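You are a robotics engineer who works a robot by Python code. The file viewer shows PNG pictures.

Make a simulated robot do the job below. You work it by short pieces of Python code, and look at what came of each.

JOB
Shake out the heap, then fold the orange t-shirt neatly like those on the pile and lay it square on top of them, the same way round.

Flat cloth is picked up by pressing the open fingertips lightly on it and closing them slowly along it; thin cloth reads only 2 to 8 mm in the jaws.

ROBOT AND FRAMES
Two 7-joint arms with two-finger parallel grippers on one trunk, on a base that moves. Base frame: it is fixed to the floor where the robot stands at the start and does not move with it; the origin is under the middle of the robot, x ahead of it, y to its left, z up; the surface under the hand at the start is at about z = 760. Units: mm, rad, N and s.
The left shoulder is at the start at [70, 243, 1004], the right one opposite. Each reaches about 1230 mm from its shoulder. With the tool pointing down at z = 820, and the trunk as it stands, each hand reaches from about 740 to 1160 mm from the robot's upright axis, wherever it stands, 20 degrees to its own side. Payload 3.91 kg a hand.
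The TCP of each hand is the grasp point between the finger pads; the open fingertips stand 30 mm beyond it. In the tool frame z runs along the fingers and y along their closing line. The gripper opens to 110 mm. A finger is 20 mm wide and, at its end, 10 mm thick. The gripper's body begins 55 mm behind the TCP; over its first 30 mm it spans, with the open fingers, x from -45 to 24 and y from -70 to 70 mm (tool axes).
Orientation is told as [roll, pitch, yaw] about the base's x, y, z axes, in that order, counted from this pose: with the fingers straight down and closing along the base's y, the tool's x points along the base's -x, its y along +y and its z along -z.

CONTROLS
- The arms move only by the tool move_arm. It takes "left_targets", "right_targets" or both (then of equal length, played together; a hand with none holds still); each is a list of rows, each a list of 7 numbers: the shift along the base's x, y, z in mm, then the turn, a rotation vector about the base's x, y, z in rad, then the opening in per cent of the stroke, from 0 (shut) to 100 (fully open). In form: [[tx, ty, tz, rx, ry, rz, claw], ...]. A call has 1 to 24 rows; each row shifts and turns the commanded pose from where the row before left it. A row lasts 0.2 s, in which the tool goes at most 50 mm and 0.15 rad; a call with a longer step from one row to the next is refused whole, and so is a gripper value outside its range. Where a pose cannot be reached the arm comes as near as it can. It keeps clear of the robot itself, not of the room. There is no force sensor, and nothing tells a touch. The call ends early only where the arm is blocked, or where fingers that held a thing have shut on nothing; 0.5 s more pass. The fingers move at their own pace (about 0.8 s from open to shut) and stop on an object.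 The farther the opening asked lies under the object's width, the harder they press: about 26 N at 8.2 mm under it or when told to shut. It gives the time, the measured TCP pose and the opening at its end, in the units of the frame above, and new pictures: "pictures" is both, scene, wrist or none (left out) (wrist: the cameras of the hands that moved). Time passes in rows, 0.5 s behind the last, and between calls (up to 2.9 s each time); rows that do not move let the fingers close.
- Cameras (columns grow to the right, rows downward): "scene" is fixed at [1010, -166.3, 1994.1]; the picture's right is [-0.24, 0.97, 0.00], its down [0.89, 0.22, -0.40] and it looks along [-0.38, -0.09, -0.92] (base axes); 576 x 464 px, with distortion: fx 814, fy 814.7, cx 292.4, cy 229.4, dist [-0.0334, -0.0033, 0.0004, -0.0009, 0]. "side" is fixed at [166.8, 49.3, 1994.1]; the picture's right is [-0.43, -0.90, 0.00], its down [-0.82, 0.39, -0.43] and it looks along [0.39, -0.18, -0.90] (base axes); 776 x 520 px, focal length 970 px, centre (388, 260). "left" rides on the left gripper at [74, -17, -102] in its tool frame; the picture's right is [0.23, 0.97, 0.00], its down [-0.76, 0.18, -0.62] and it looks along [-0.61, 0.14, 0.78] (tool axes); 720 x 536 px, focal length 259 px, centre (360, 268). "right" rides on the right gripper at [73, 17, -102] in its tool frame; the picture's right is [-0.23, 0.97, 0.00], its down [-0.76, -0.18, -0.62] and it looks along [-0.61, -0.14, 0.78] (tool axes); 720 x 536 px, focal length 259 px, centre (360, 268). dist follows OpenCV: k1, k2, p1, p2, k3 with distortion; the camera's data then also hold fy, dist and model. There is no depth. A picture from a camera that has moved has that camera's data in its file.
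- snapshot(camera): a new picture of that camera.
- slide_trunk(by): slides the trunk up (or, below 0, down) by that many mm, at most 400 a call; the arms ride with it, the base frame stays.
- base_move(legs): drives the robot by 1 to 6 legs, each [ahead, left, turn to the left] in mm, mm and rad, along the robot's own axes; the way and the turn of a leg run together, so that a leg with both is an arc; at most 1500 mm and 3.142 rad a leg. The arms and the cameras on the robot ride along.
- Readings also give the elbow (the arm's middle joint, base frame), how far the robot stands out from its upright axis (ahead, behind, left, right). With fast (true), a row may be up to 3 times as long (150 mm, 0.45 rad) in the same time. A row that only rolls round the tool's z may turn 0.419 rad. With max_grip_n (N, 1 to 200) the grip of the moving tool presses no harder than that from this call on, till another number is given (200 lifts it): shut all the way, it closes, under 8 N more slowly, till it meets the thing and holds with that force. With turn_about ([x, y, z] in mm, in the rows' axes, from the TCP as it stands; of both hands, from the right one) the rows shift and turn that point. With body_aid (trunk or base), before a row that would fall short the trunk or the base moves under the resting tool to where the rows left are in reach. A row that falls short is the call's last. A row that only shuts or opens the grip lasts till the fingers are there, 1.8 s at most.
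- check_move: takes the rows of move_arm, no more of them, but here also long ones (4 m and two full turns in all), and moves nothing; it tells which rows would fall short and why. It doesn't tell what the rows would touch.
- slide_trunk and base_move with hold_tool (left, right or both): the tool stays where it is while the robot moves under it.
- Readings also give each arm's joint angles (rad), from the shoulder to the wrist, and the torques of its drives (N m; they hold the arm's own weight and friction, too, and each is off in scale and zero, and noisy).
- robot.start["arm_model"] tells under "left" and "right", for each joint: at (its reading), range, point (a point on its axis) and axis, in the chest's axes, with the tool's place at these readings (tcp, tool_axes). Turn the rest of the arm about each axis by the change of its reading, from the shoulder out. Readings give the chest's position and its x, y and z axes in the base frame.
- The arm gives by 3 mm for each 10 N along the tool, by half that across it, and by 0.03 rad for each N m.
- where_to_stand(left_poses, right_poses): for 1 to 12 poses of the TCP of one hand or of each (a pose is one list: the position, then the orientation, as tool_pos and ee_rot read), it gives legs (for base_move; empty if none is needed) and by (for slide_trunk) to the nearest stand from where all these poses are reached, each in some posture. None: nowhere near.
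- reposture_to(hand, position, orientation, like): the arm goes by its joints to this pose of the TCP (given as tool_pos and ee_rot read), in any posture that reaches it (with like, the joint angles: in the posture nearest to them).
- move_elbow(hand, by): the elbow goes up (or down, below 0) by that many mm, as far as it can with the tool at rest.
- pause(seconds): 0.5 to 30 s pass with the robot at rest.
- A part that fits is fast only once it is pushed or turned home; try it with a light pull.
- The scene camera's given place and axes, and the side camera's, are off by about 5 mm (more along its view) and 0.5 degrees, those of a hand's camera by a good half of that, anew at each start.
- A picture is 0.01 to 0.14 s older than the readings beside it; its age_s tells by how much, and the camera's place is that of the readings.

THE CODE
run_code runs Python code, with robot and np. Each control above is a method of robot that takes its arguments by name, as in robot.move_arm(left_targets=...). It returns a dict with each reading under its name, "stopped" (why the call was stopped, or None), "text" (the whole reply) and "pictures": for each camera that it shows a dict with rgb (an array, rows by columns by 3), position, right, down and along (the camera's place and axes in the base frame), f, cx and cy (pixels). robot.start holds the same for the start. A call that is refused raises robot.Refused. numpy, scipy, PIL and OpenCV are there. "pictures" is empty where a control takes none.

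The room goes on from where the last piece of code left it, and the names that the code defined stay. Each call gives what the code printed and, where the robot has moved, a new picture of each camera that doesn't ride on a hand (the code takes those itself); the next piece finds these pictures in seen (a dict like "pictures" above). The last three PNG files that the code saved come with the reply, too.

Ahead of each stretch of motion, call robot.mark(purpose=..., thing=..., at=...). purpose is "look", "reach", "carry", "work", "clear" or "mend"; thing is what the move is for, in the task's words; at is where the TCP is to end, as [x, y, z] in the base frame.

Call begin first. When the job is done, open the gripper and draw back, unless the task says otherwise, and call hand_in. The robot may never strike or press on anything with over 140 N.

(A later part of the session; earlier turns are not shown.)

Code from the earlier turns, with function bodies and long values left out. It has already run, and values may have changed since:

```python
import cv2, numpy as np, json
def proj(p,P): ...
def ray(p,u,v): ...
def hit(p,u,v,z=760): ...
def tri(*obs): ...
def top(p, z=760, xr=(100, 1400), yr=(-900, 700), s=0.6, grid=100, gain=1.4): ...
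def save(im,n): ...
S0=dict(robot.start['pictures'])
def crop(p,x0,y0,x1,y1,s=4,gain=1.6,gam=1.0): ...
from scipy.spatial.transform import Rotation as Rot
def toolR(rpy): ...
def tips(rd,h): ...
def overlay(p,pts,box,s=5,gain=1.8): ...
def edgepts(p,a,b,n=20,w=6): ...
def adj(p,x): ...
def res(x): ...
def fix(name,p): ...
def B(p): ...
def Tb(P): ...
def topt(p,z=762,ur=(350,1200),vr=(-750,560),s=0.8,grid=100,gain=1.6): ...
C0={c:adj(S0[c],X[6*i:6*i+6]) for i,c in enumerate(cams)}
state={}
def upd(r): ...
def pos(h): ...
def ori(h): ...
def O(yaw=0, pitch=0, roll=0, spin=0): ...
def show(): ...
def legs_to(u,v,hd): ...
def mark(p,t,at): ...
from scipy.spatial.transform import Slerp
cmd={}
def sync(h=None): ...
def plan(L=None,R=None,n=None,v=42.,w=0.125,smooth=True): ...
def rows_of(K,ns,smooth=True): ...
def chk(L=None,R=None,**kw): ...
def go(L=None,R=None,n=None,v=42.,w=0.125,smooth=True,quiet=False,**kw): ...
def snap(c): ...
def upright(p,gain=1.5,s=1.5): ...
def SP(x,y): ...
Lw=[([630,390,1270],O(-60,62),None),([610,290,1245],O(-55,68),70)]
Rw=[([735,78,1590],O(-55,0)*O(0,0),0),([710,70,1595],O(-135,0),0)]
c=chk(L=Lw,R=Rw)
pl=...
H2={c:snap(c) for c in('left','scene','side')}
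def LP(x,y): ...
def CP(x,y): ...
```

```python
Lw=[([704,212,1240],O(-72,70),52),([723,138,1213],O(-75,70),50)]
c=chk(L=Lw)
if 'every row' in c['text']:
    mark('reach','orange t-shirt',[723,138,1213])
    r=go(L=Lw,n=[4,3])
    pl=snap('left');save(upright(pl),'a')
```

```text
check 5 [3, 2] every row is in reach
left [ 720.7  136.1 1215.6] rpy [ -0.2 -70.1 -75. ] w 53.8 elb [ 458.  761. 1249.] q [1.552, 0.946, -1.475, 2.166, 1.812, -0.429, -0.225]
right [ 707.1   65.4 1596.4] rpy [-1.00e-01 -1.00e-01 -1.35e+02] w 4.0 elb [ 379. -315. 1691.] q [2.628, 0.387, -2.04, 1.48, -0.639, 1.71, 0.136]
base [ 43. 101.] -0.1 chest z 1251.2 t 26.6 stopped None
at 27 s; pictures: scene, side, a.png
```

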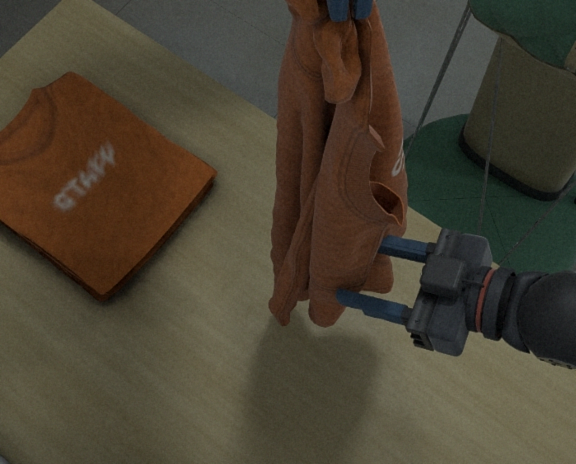

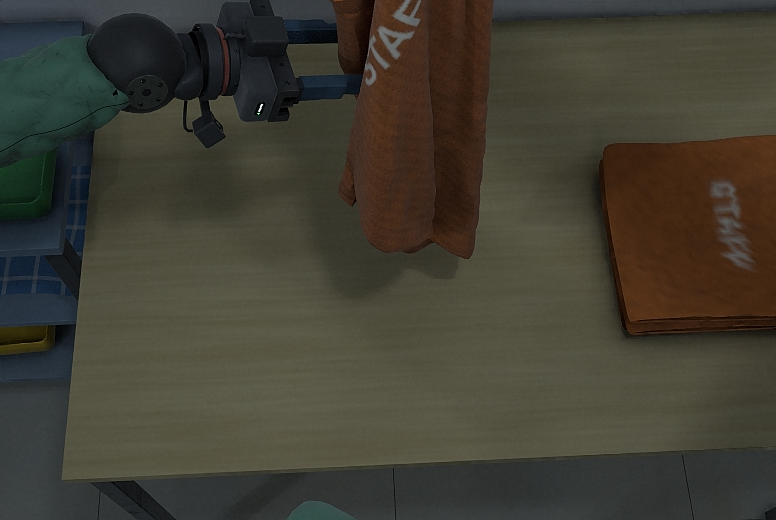

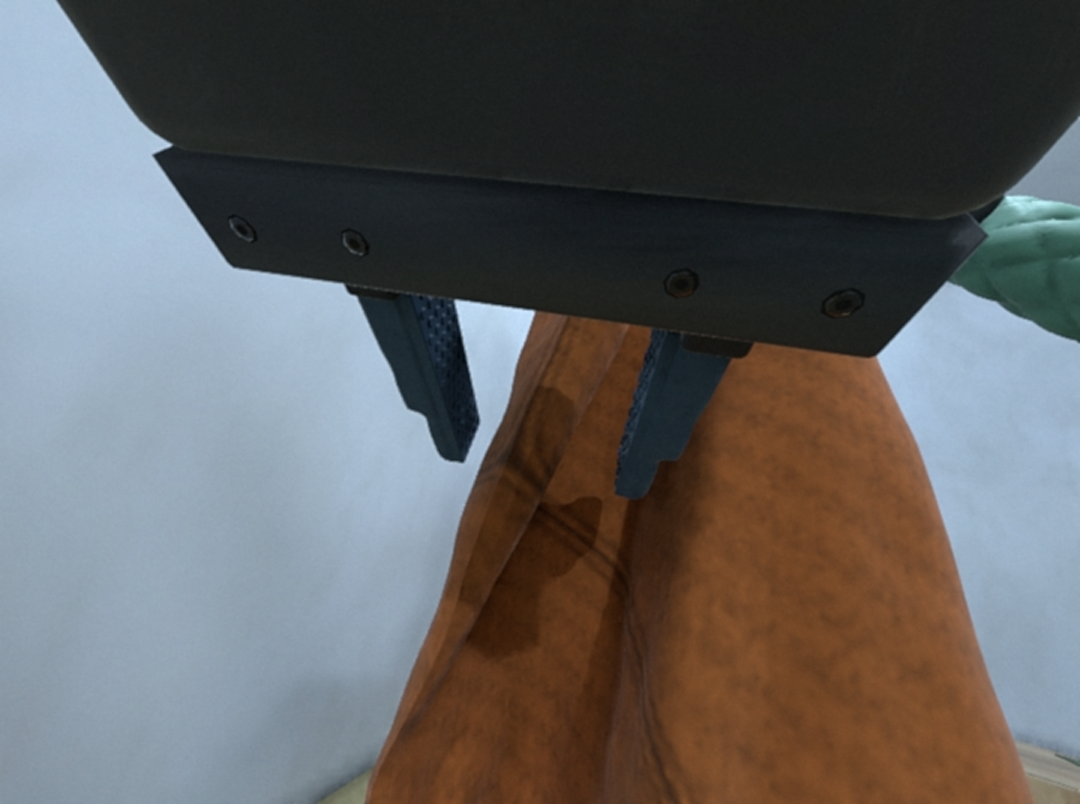

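```python
r=go(L=[([729,136,1213],None,30),(None,None,0)],n=[1,1])
if state['left_width']>1.5:
    Lw=[([690,240,1320],O(-85,40),0),([660,275,1460],O(-90,12),0)]
    Rw=[([690,0,1540],O(-150,0),0),([660,-65,1460],O(-165,0),0)]
    c=chk(L=Lw,R=Rw)
    if 'every row' in c['text']:
        mark('work','orange t-shirt',[660,275,1460])
        r=go(L=Lw,R=Rw,v=32)
pl=snap('left');pr=snap('right');save(upright(pl),'a');save(upright(pr),'b')
```

```text
left [ 727.4  134.  1215.4] rpy [  0.5 -70.  -75.8] w 2.6 elb [ 463.  758. 1248.] q [1.548, 0.937, -1.47, 2.15, 1.817, -0.435, -0.237]
right [ 707.4   65.2 1596.3] rpy [-1.00e-01 -1.00e-01 -1.35e+02] w 4.0 elb [ 379. -315. 1691.] q [2.628, 0.387, -2.04, 1.48, -0.639, 1.71, 0.136]
base [ 43. 101.] -0.1 chest z 1251.1 t 27.3 stopped None
check 9 [5, 4] every row is in reach
left [ 657.9  272.6 1462.3] rpy [ -0.1 -12.2 -90.3] w 2.6 elb [ 444.  724. 1451.] q [2.093, 0.845, -1.414, 1.897, 2.182, -1.751, -0.368]
right [ 656.3  -68.3 1461.1] rpy [-1.000e-01  0.000e+00 -1.649e+02] w 4.0 elb [ 349. -471. 1613.] q [2.601, 0.716, -2.065, 1.89, -0.81, 1.602, 0.73]
base [ 43. 101.] -0.1 chest z 1252.8 t 30.7 stopped None
at 31 s; pictures: scene, side, a.png, b.png
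```

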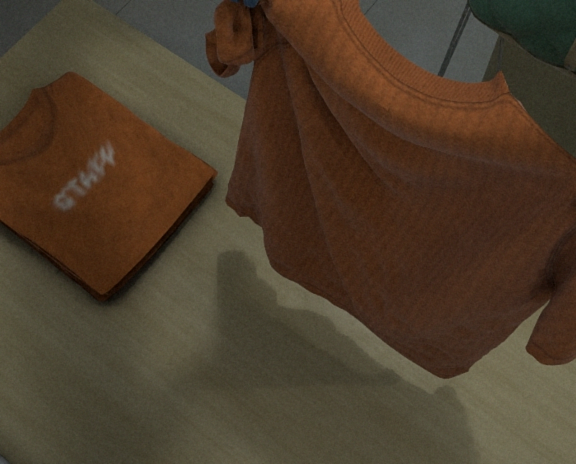

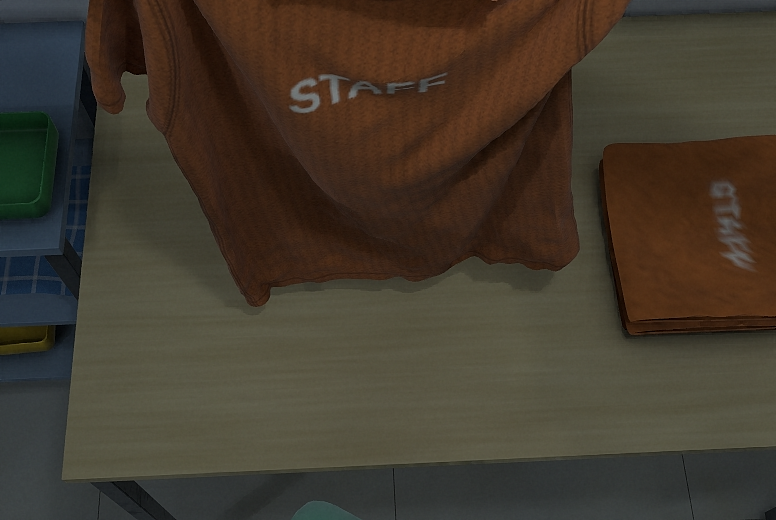

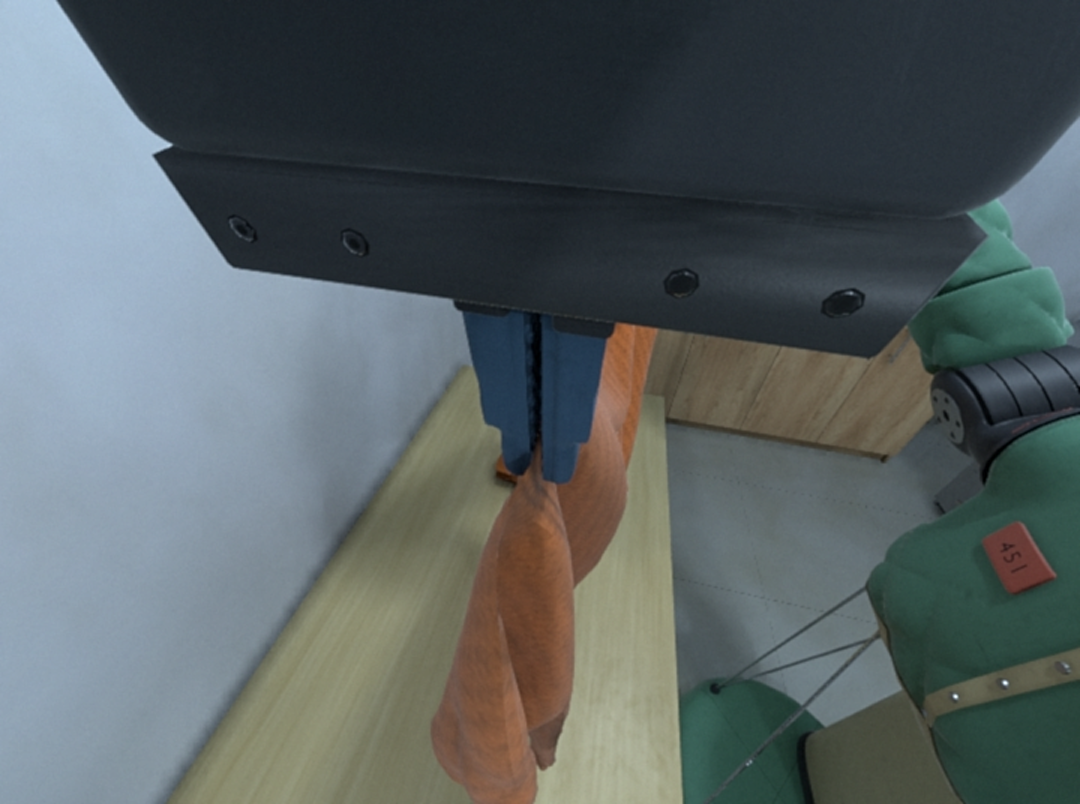

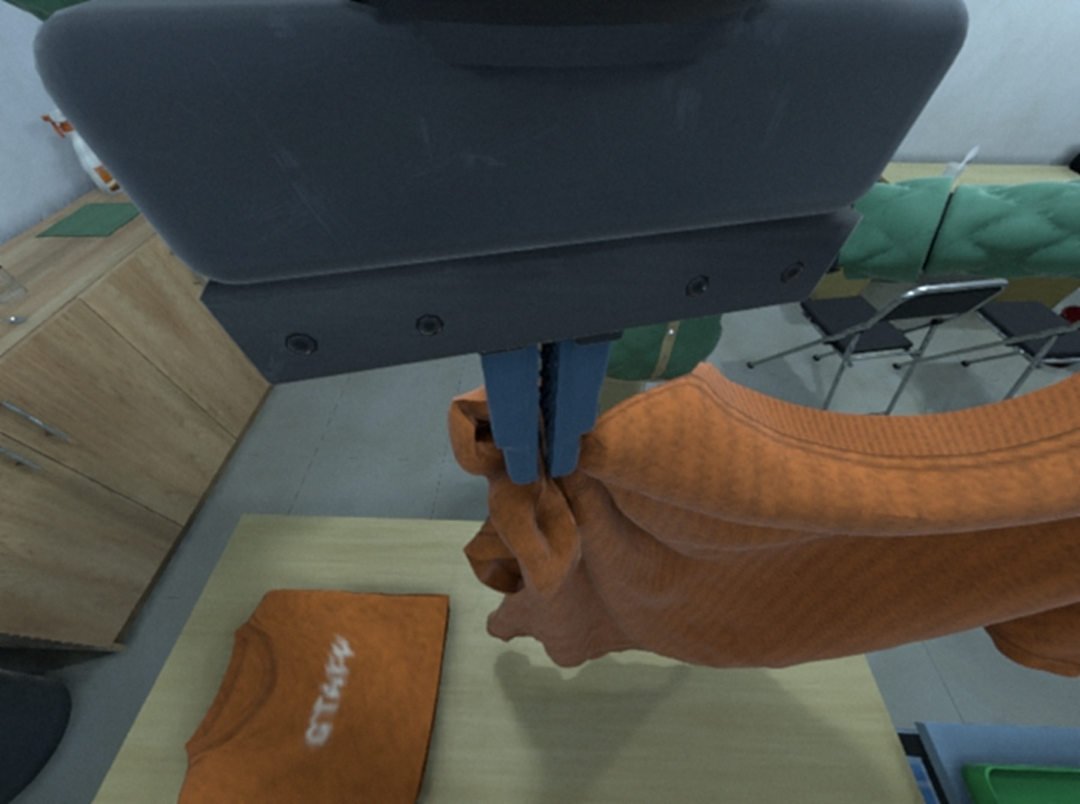

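```python
H3={c:snap(c) for c in('left','right','scene','side')}
for n,a,b in [('hemL',(258,306),(452,378)),('hemR',(572,264),(228,204)),('armpitL',(165,135),(553,285)),('cuffL',(112,113),(535,358))]:
    Xc,e=tri((H3['side'],*a),(H3['scene'],*b));print(n,Tb(Xc).round(),np.round(e,1))
save(crop(H3['scene'],180,0,576,400,2.6,2.4),'a');save(crop(H3['side'],60,0,660,330,2,2.6),'b')
```

```text
hemL [637. 265. 798.] [8.5 8.5]
hemR [ 640. -145.  883.] [4.5 4.5]
armpitL [ 629.  292. 1234.] [1.5 1.5]
cuffL [ 684.  336. 1194.] [16.5 16.5]
at 34 s; pictures: a.png, b.png
```

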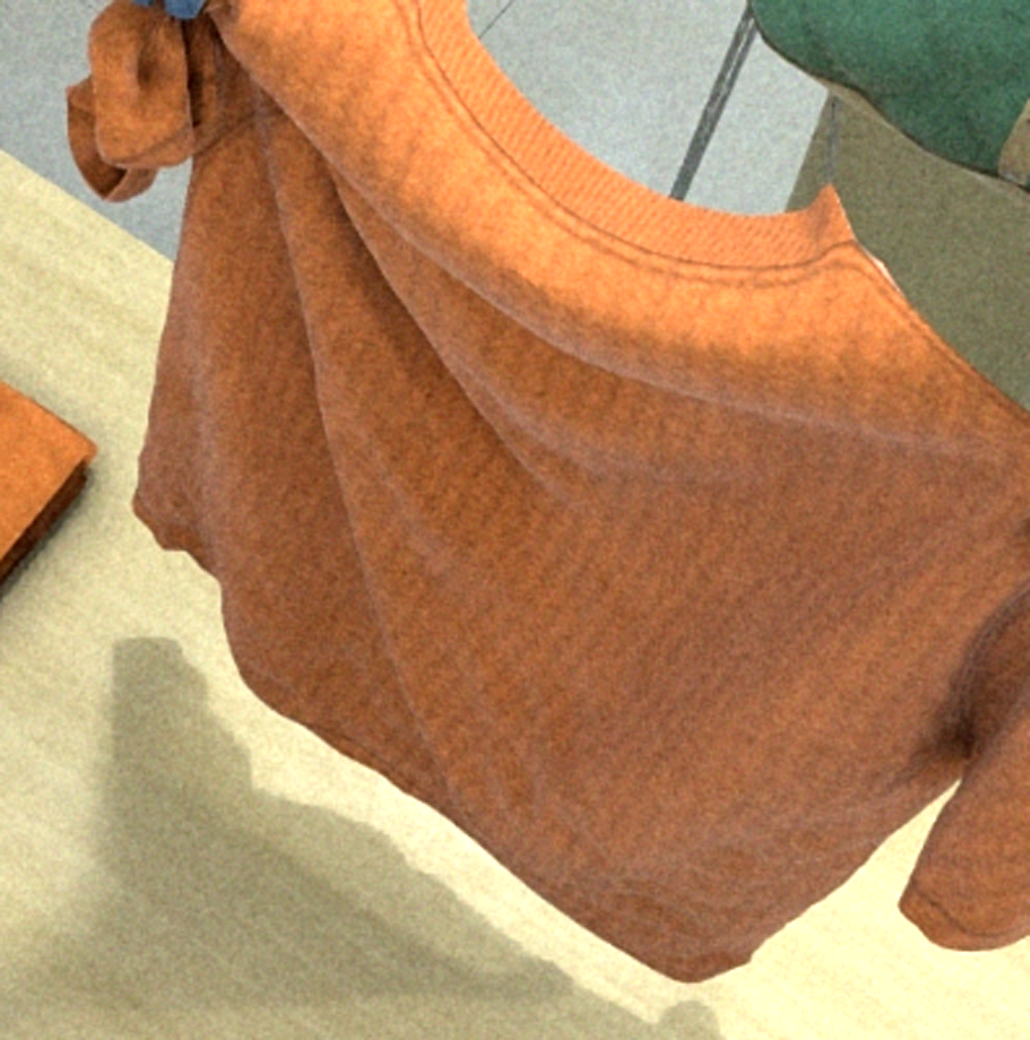

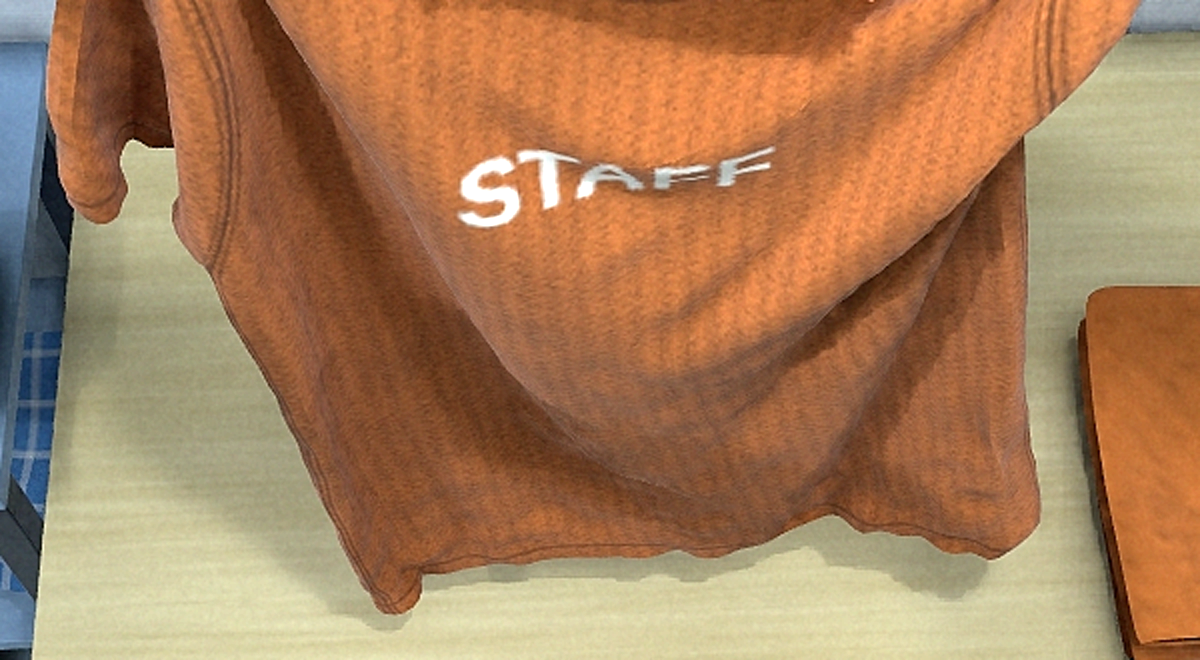

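```python
Lw=[([680,230,1560],O(-90,25),0),([690,190,1605],O(-90,35),0)]
Rw=[([660,-10,1390],O(-135,-25),0),([670,70,1305],O(-108,-55),0)]
c=chk(L=Lw,R=Rw)
if 'every row' in c['text']:
    mark('work','orange t-shirt',[670,70,1305])
    r=go(L=Lw,R=Rw,v=36)
    Rw=[(None,None,60),([650,-20,1280],O(-105,-68),60)]
    r=go(R=Rw,n=[1,4])
pr=snap('right');save(crop(pr,0,0,720,536,1.5,1.5),'b')
```

```text
check 12 [6, 6] every row is in reach
left [ 688.5  186.  1606.3] rpy [  0.1 -34.8 -89.9] w 2.6 elb [ 481.  665. 1489.] q [2.112, 0.698, -1.283, 1.648, 2.327, -1.555, -0.34]
right [ 667.2   64.4 1306.2] rpy [  -0.6   55.  -108.9] w 3.9 elb [ 422. -548. 1435.] q [2.128, 0.916, -1.836, 2.234, -1.22, 0.555, 0.026]
base [ 43. 101.] -0.1 chest z 1253.3 t 36.8 stopped None
left [ 687.6  185.6 1607.3] rpy [  0.1 -34.9 -90. ] w 2.6 elb [ 482.  664. 1488.] q [2.112, 0.698, -1.281, 1.644, 2.327, -1.555, -0.342]
right [ 646.4  -24.1 1280.4] rpy [  -0.6   67.9 -105.5] w 66.3 elb [ 343. -626. 1326.] q [1.892, 1.178, -1.693, 2.306, -0.981, 0.469, -0.417]
base [ 43. 101.] -0.1 chest z 1252.9 t 39.0 stopped None
at 39 s; pictures: scene, side, b.png
```

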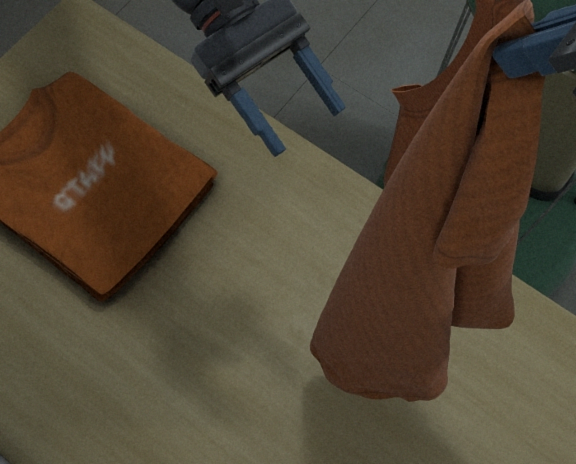

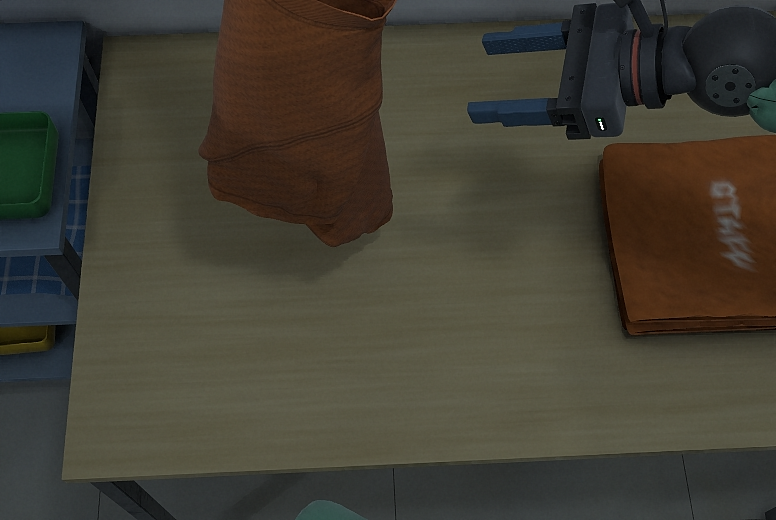

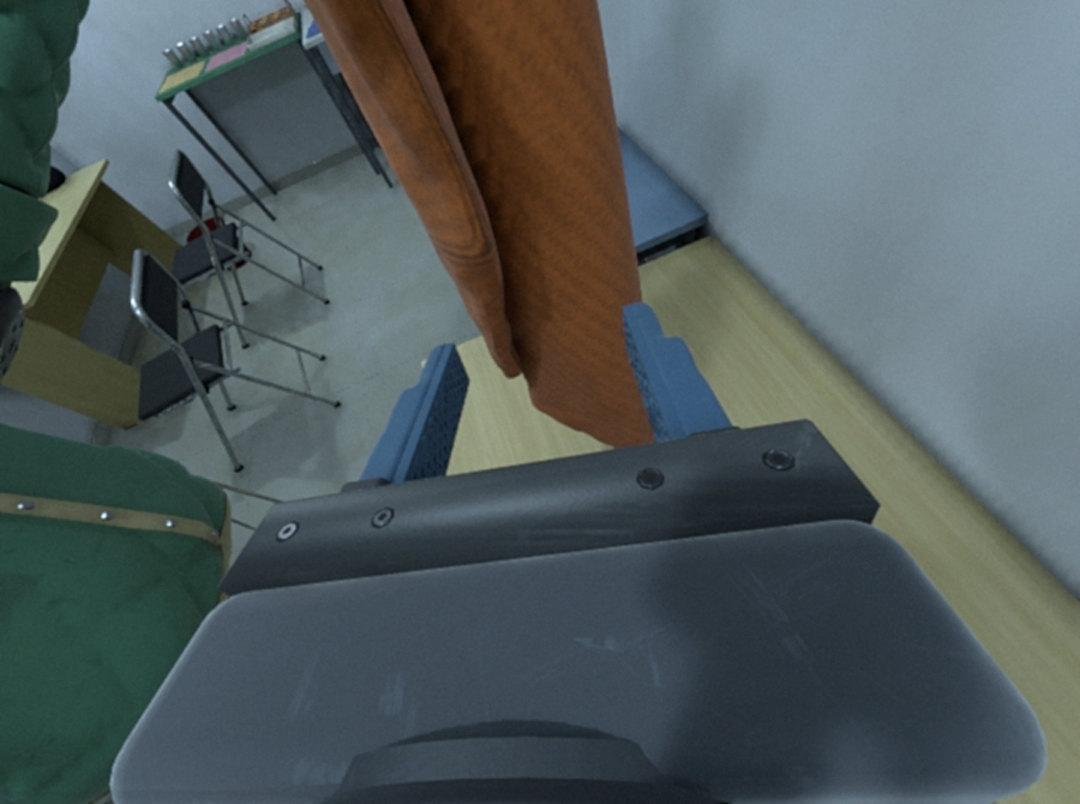

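```python
H4={c:snap(c) for c in('right','scene','side')}
save(crop(H4['right'],190,0,450,300,4,2.0),'a');save(crop(H4['side'],180,0,420,260,4.5,3.0),'b');save(crop(H4['scene'],300,0,576,410,2.6,2.4),'c')
```

```text
at 43 s; pictures: a.png, b.png, c.png
```

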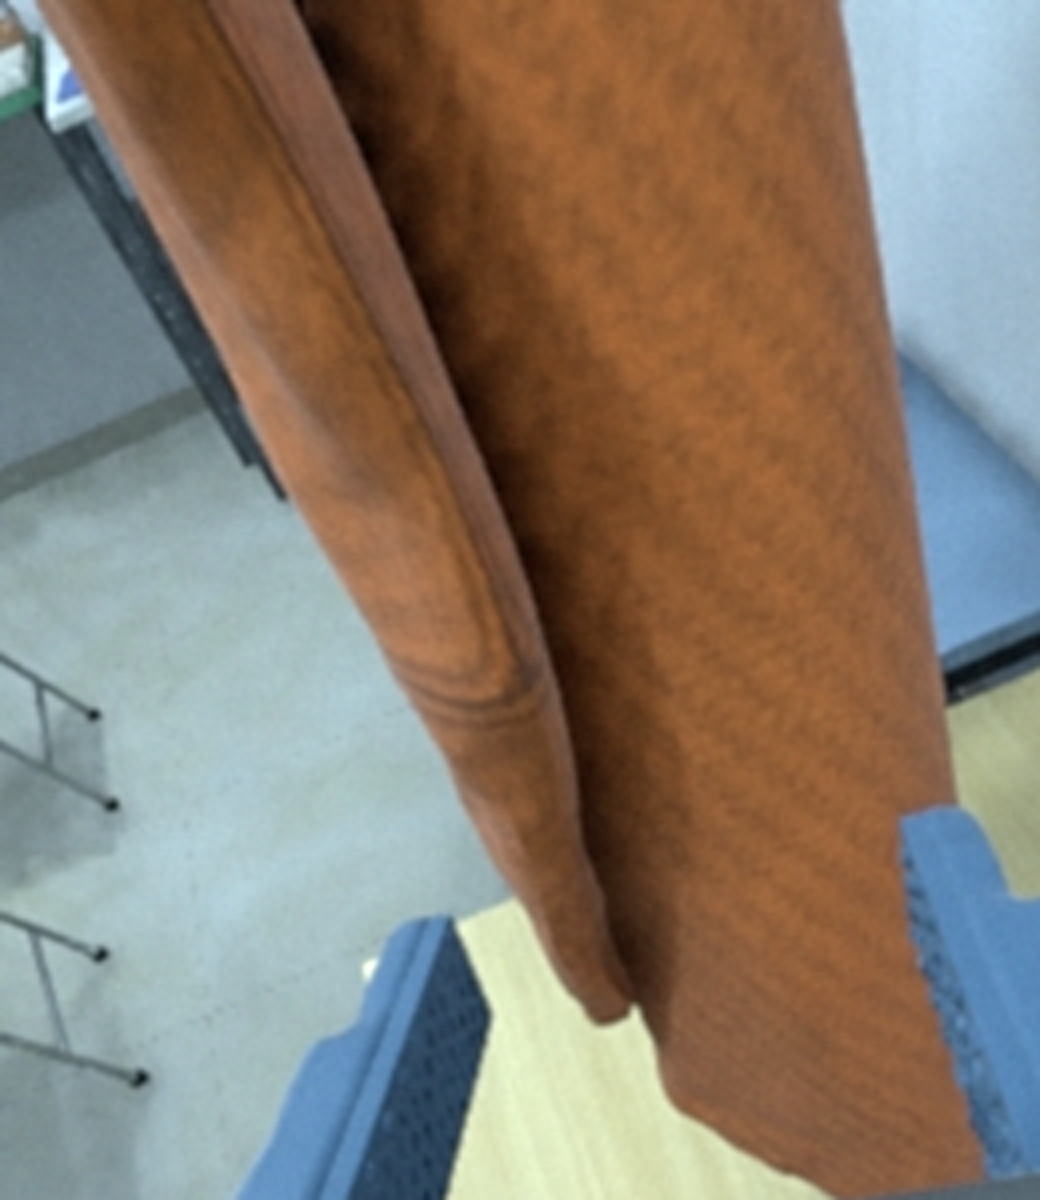

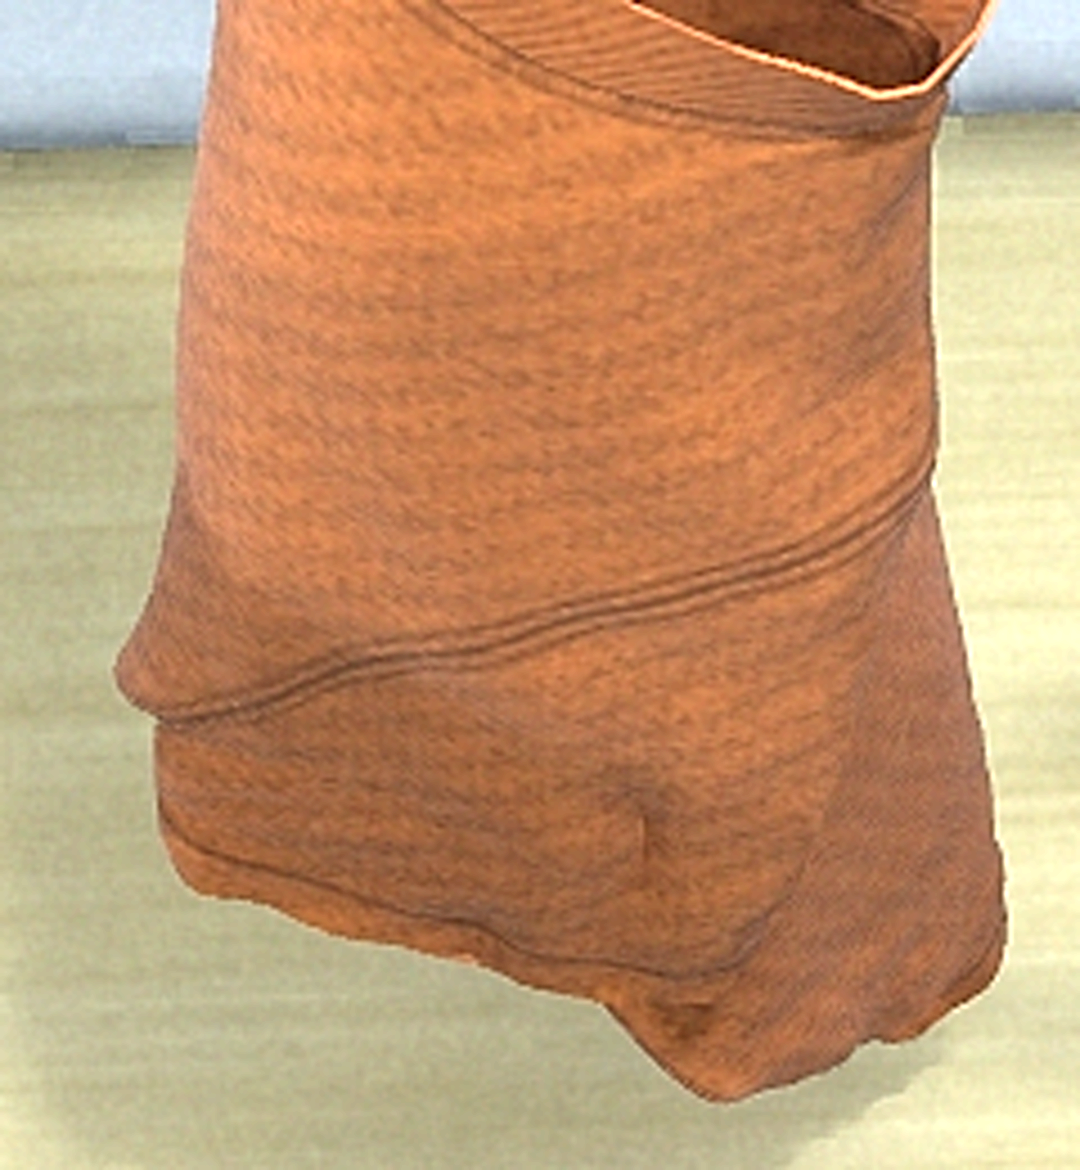

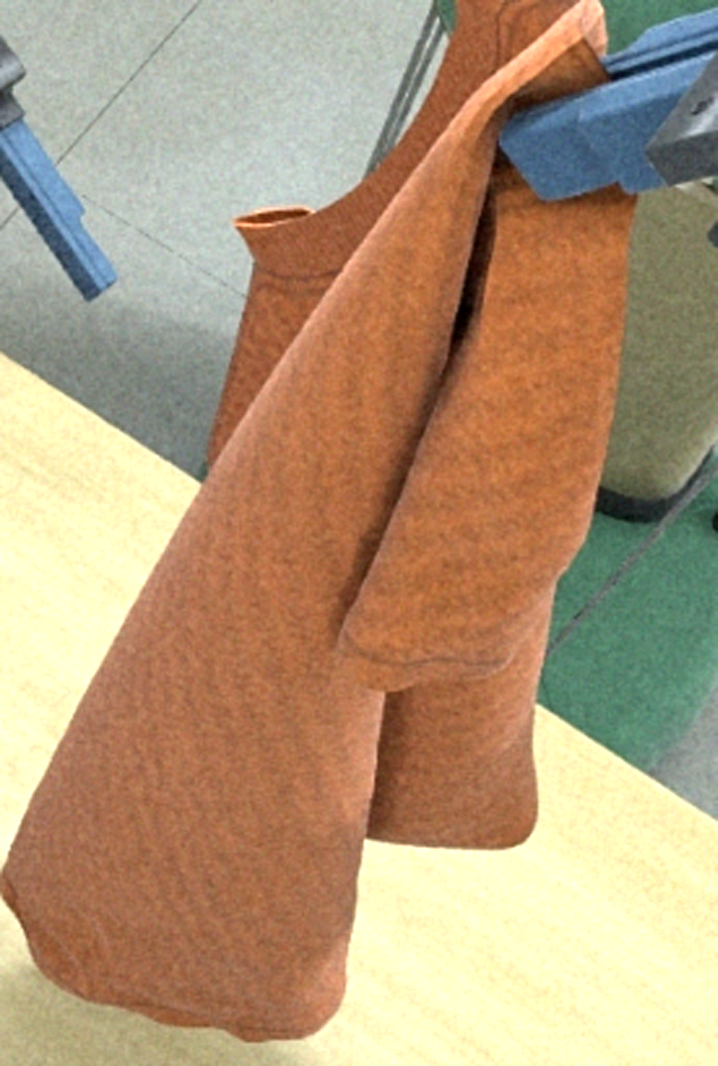

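```python
J,e=tri((H4['right'],190+505/4-.5,700/4-.5),(H4['side'],180+932/4.5-.5,478/4.5-.5));J=Tb(J);print(J.round(),e)
print([Tb(hit(H4['side'],180+x/4.5,y/4.5,J[2])).round() for x,y in((800,555),(600,610),(165,720))])
Xc,e=tri((H4['right'],190+610/4-.5,1022/4-.5),(H4['side'],180+720/4.5,1010/4.5));print('cuff',Tb(Xc).round(),e)
```

```text
[ 640.   86. 1252.] [0.5203154289193447, 0.5203154289194449]
[array([ 621.,  112., 1252.]), array([ 610.,  153., 1252.]), array([ 589.,  239., 1252.])]
cuff [ 621.  138. 1059.] [2.272275034721906, 2.272275034722168]
at 43 s; pictures: none, as the robot has not moved
```

```python
Rw=[([651,25,1278],O(-88,-70),46),([642,85,1267],O(-82,-70),46)]
c=chk(R=Rw)
if 'every row' in c['text']:
    mark('reach','orange t-shirt',[642,85,1267])
    r=go(R=Rw,n=[3,3])
pr=snap('right');save(crop(pr,0,0,720,536,1.5,1.5),'b')
```

```text
check 5 [3, 2] every row is in reach
left [ 687.9  186.8 1607.3] rpy [  0.1 -34.9 -89.9] w 2.6 elb [ 481.  664. 1488.] q [2.114, 0.696, -1.281, 1.646, 2.328, -1.555, -0.34]
right [ 640.1   81.3 1267. ] rpy [ -0.6  70.1 -82.6] w 50.1 elb [ 460. -554. 1289.] q [1.665, 0.937, -1.497, 2.178, -0.654, 0.63, -0.853]
base [ 43. 101.] -0.1 chest z 1252.7 t 46.9 stopped None
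at 47 s; pictures: scene, side, b.png
```

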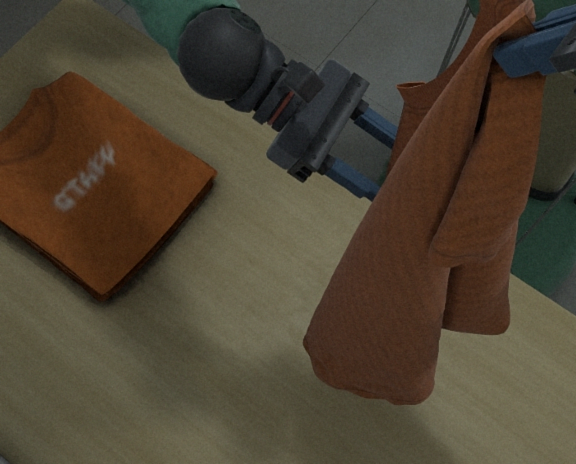

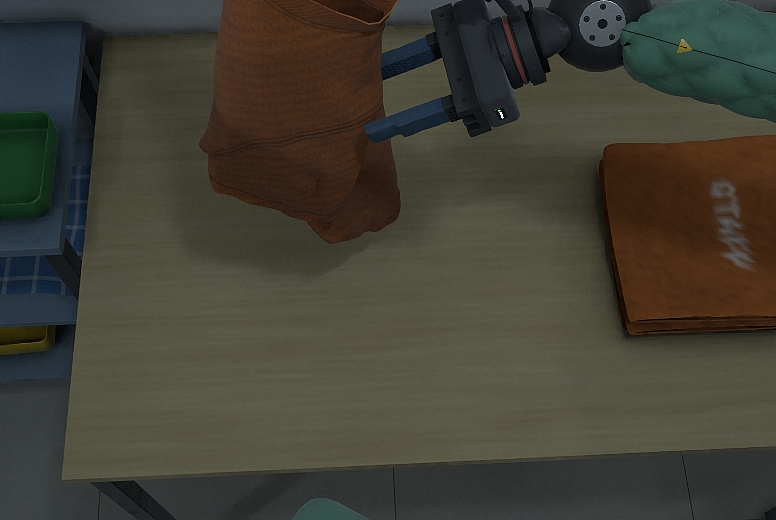

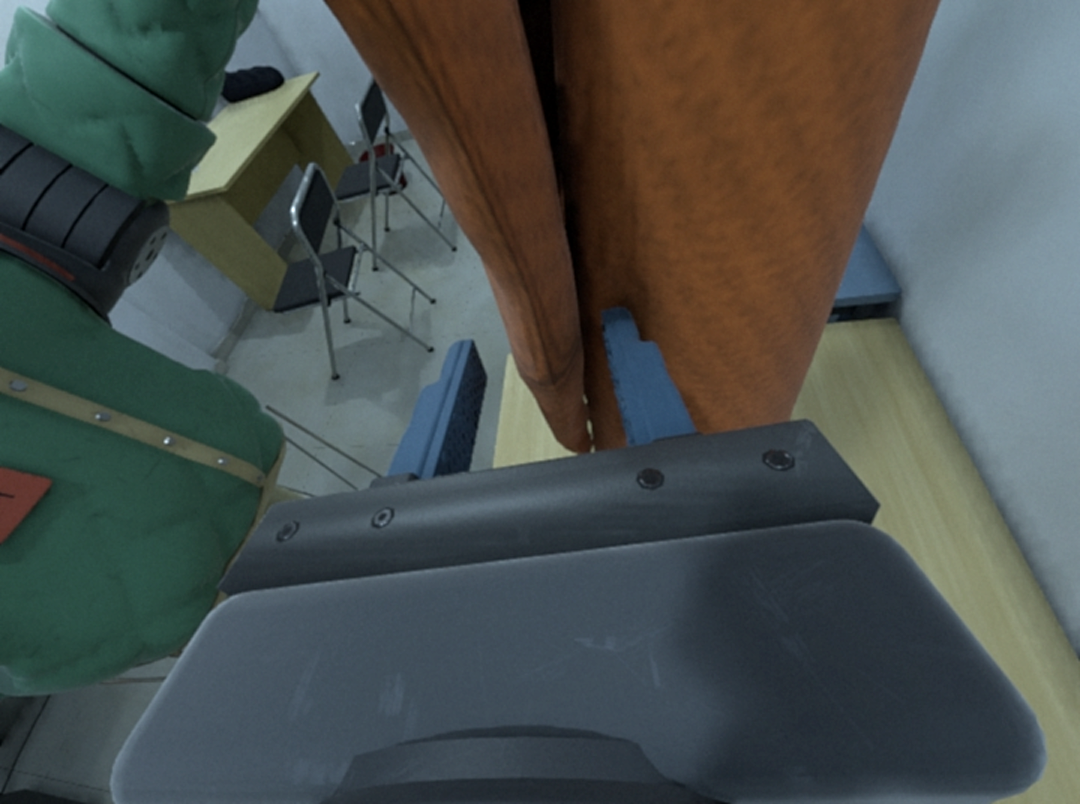

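```python
r=go(R=[(None,None,0)],n=[1])
save(crop(H4['side'],0,0,200,400,3,2.4),'a');save(crop(S0['left'],320,160,700,440,3,2.0),'b')
```

```text
left [ 687.6  186.6 1607.4] rpy [  0.1 -34.9 -90. ] w 2.6 elb [ 481.  664. 1488.] q [2.114, 0.696, -1.281, 1.646, 2.328, -1.555, -0.34]
right [ 638.6   81.3 1268. ] rpy [ -0.9  70.2 -82.9] w 2.6 elb [ 461. -555. 1289.] q [1.665, 0.937, -1.497, 2.18, -0.654, 0.628, -0.85]
base [ 43. 101.] -0.1 chest z 1252.7 t 49.4 stopped None
at 50 s; pictures: scene, side, a.png, b.png
```

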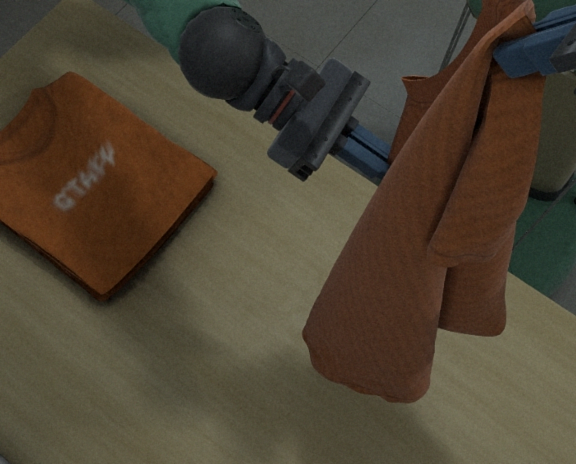

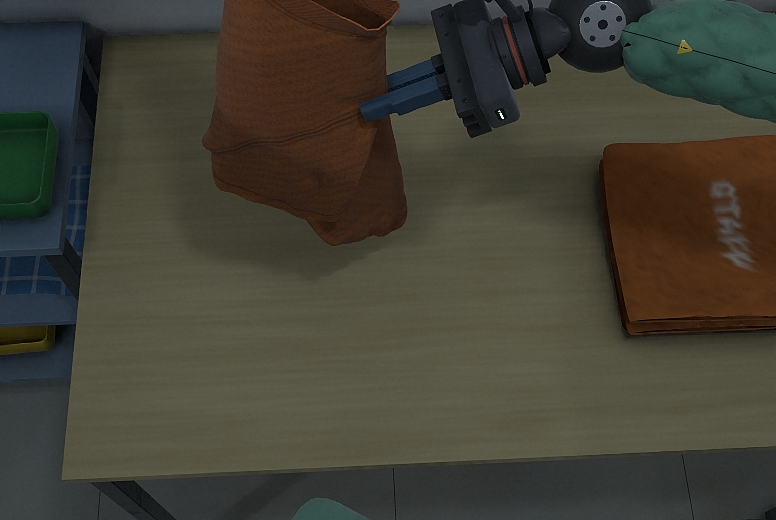

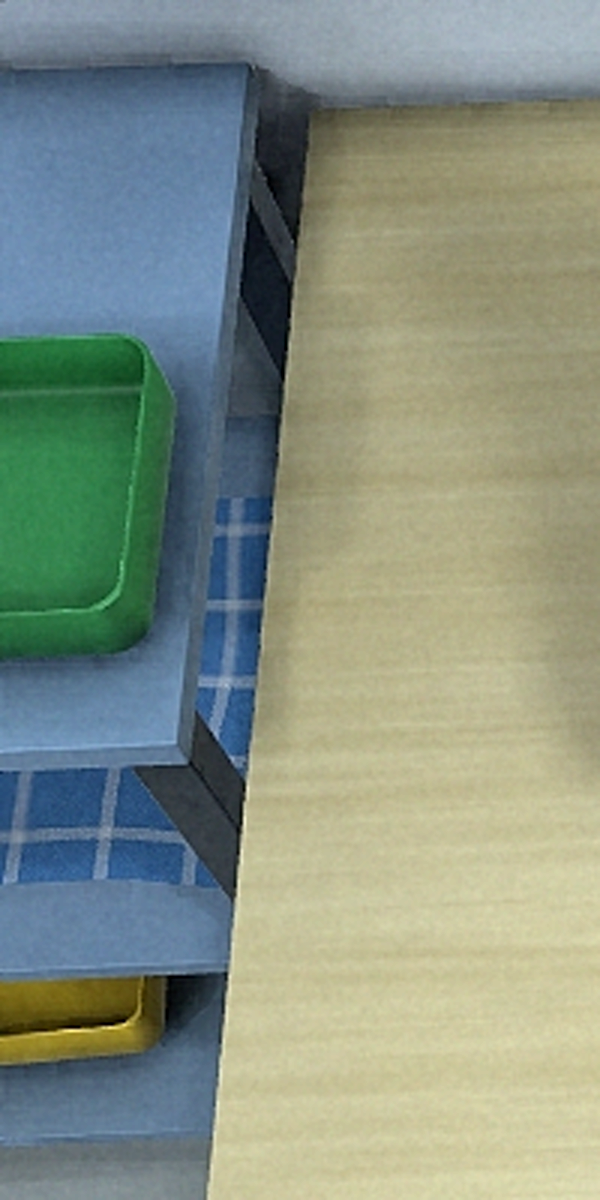

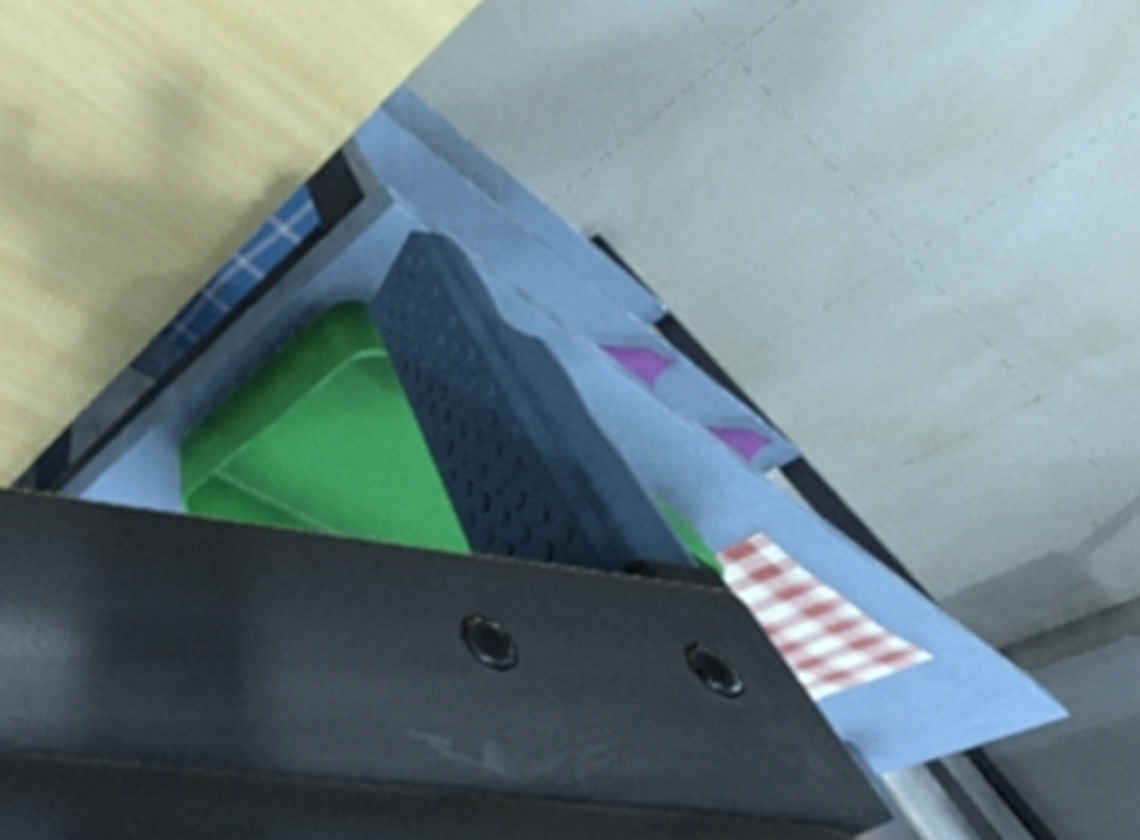

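```python
for n,a,b in[('shelf corner',(180,746),(392,205)),('tub near',(112,605),(362,350)),('tub far',(140,340),(187,497))]:
    Xc,e=tri((H4['side'],a[0]/3,a[1]/3),(C0['left'],320+b[0]/3,160+b[1]/3));print(n,Tb(Xc).round(),np.round(e,1))
Xc=hit(H4['side'],249/3,65/3,780);print(Tb(Xc))
DN=np.array([0,0,-1.])
def TT(tip,o): return np.array(tip,float)-30*o.apply(DN)
def RX(d): return Rot.from_euler('x',d,degrees=True)   # + : fingers point to +v
def RY(d): return Rot.from_euler('y',-d,degrees=True)  # + : fingers point to +u
def W(tip,o,c=None): return (TT(tip,o),o,c)
oL=lambda t:RX(t)*RY(-10)*O(-180); oR=lambda t:RX(t)*RY(10)*O(-180)
Lw=[W([800,200,1540],O(-125,20)),W([940,20,1470],oL(-10)),W([940,-160,1400],oL(-20)),W([940,200,1100],oL(-30)),W([940,485,775],oL(-35))]
Rw=[W([620,-40,1400],O(-125,-35)),W([590,20,1470],oR(-10)),W([590,-160,1400],oR(-20)),W([590,200,1100],oR(-30)),W([590,485,775],oR(-35))]
c=chk(L=Lw,R=Rw)
```

```text
shelf corner [733. 526. 806.] [1.2 1.2]
tub near [785. 550. 844.] [0.8 0.8]
tub far [924. 553. 842.] [3.3 3.3]
[1139.66065002  536.95224004  780.        ]
check 45 [4, 4, 2, 6, 5] left hand would fall short: row 21 (row 21: joint 7 at its end (1 is at the shoulder); short by 19.0 mm and 0.0 rad; another posture of the arm reaches the last pose; with body_aid the robot looks for a place from which the rows are in reach)
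right hand would fall short: row 21 (row 21: the arm would meet the robot's body; short by 84.0 mm and 0.0 rad; no clear posture reaches the last pose from here; it does with the base 71.0 mm ahead and 71.0 to the left; it does with the tool turned by [0.244, -0.07, 0.035] rad about the base axes; with body_aid the robot looks for a place from which the rows are in reach)
at 50 s; pictures: scene, side
```

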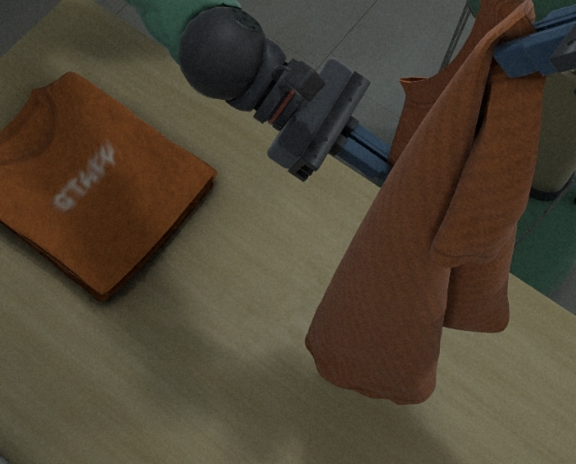

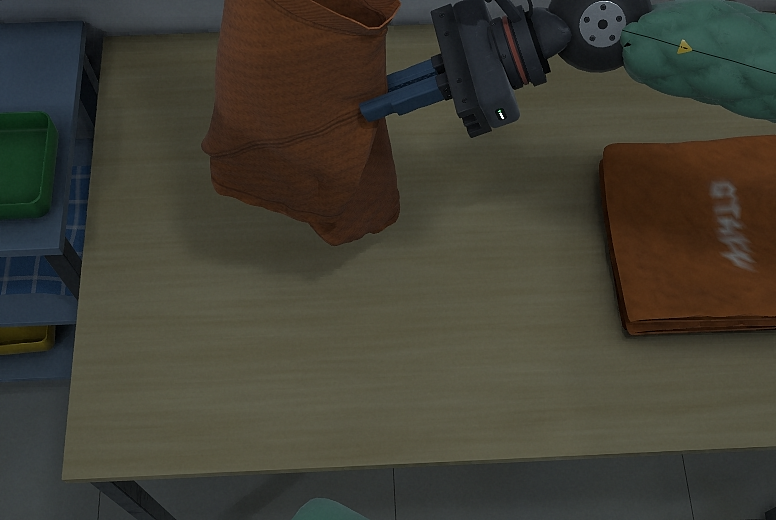

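```python
print(pos('left')+30*ori('left').apply(DN),pos('right')+30*ori('right').apply(DN))
Lw=[W([680,235,1530],O(-90,22)),W([680,280,1480],O(-90,10))]
Rw=[W([660,-30,1340],O(-87,-40)),W([680,-70,1480],O(-90,-10))]
c=chk(L=Lw,R=Rw)
if 'every row' in c['text']:
    mark('work','orange t-shirt',[680,-75,1510])
    r=go(L=Lw,R=Rw,v=36)
H5={c:snap(c) for c in('left','right','scene','side')}
save(upright(H5['left']),'a');save(upright(H5['right']),'b')
```

```text
[ 687.71003313  169.4588056  1582.79343495] [ 634.63264709  109.22844348 1257.83292232]
check 10 [5, 5] every row is in reach
left [ 677.8  282.7 1512.1] rpy [ -0.1 -10.2 -90.4] w 2.6 elb [ 450.  705. 1474.] q [2.135, 0.798, -1.407, 1.777, 2.192, -1.848, -0.412]
right [ 676.8  -79.4 1510. ] rpy [ -0.3   9.8 -89.9] w 2.6 elb [ 409. -504. 1525.] q [2.323, 0.803, -1.66, 1.782, -0.867, 1.74, -0.494]
base [ 43. 101.] -0.1 chest z 1252.1 t 53.6 stopped None
at 54 s; pictures: scene, side, a.png, b.png
```

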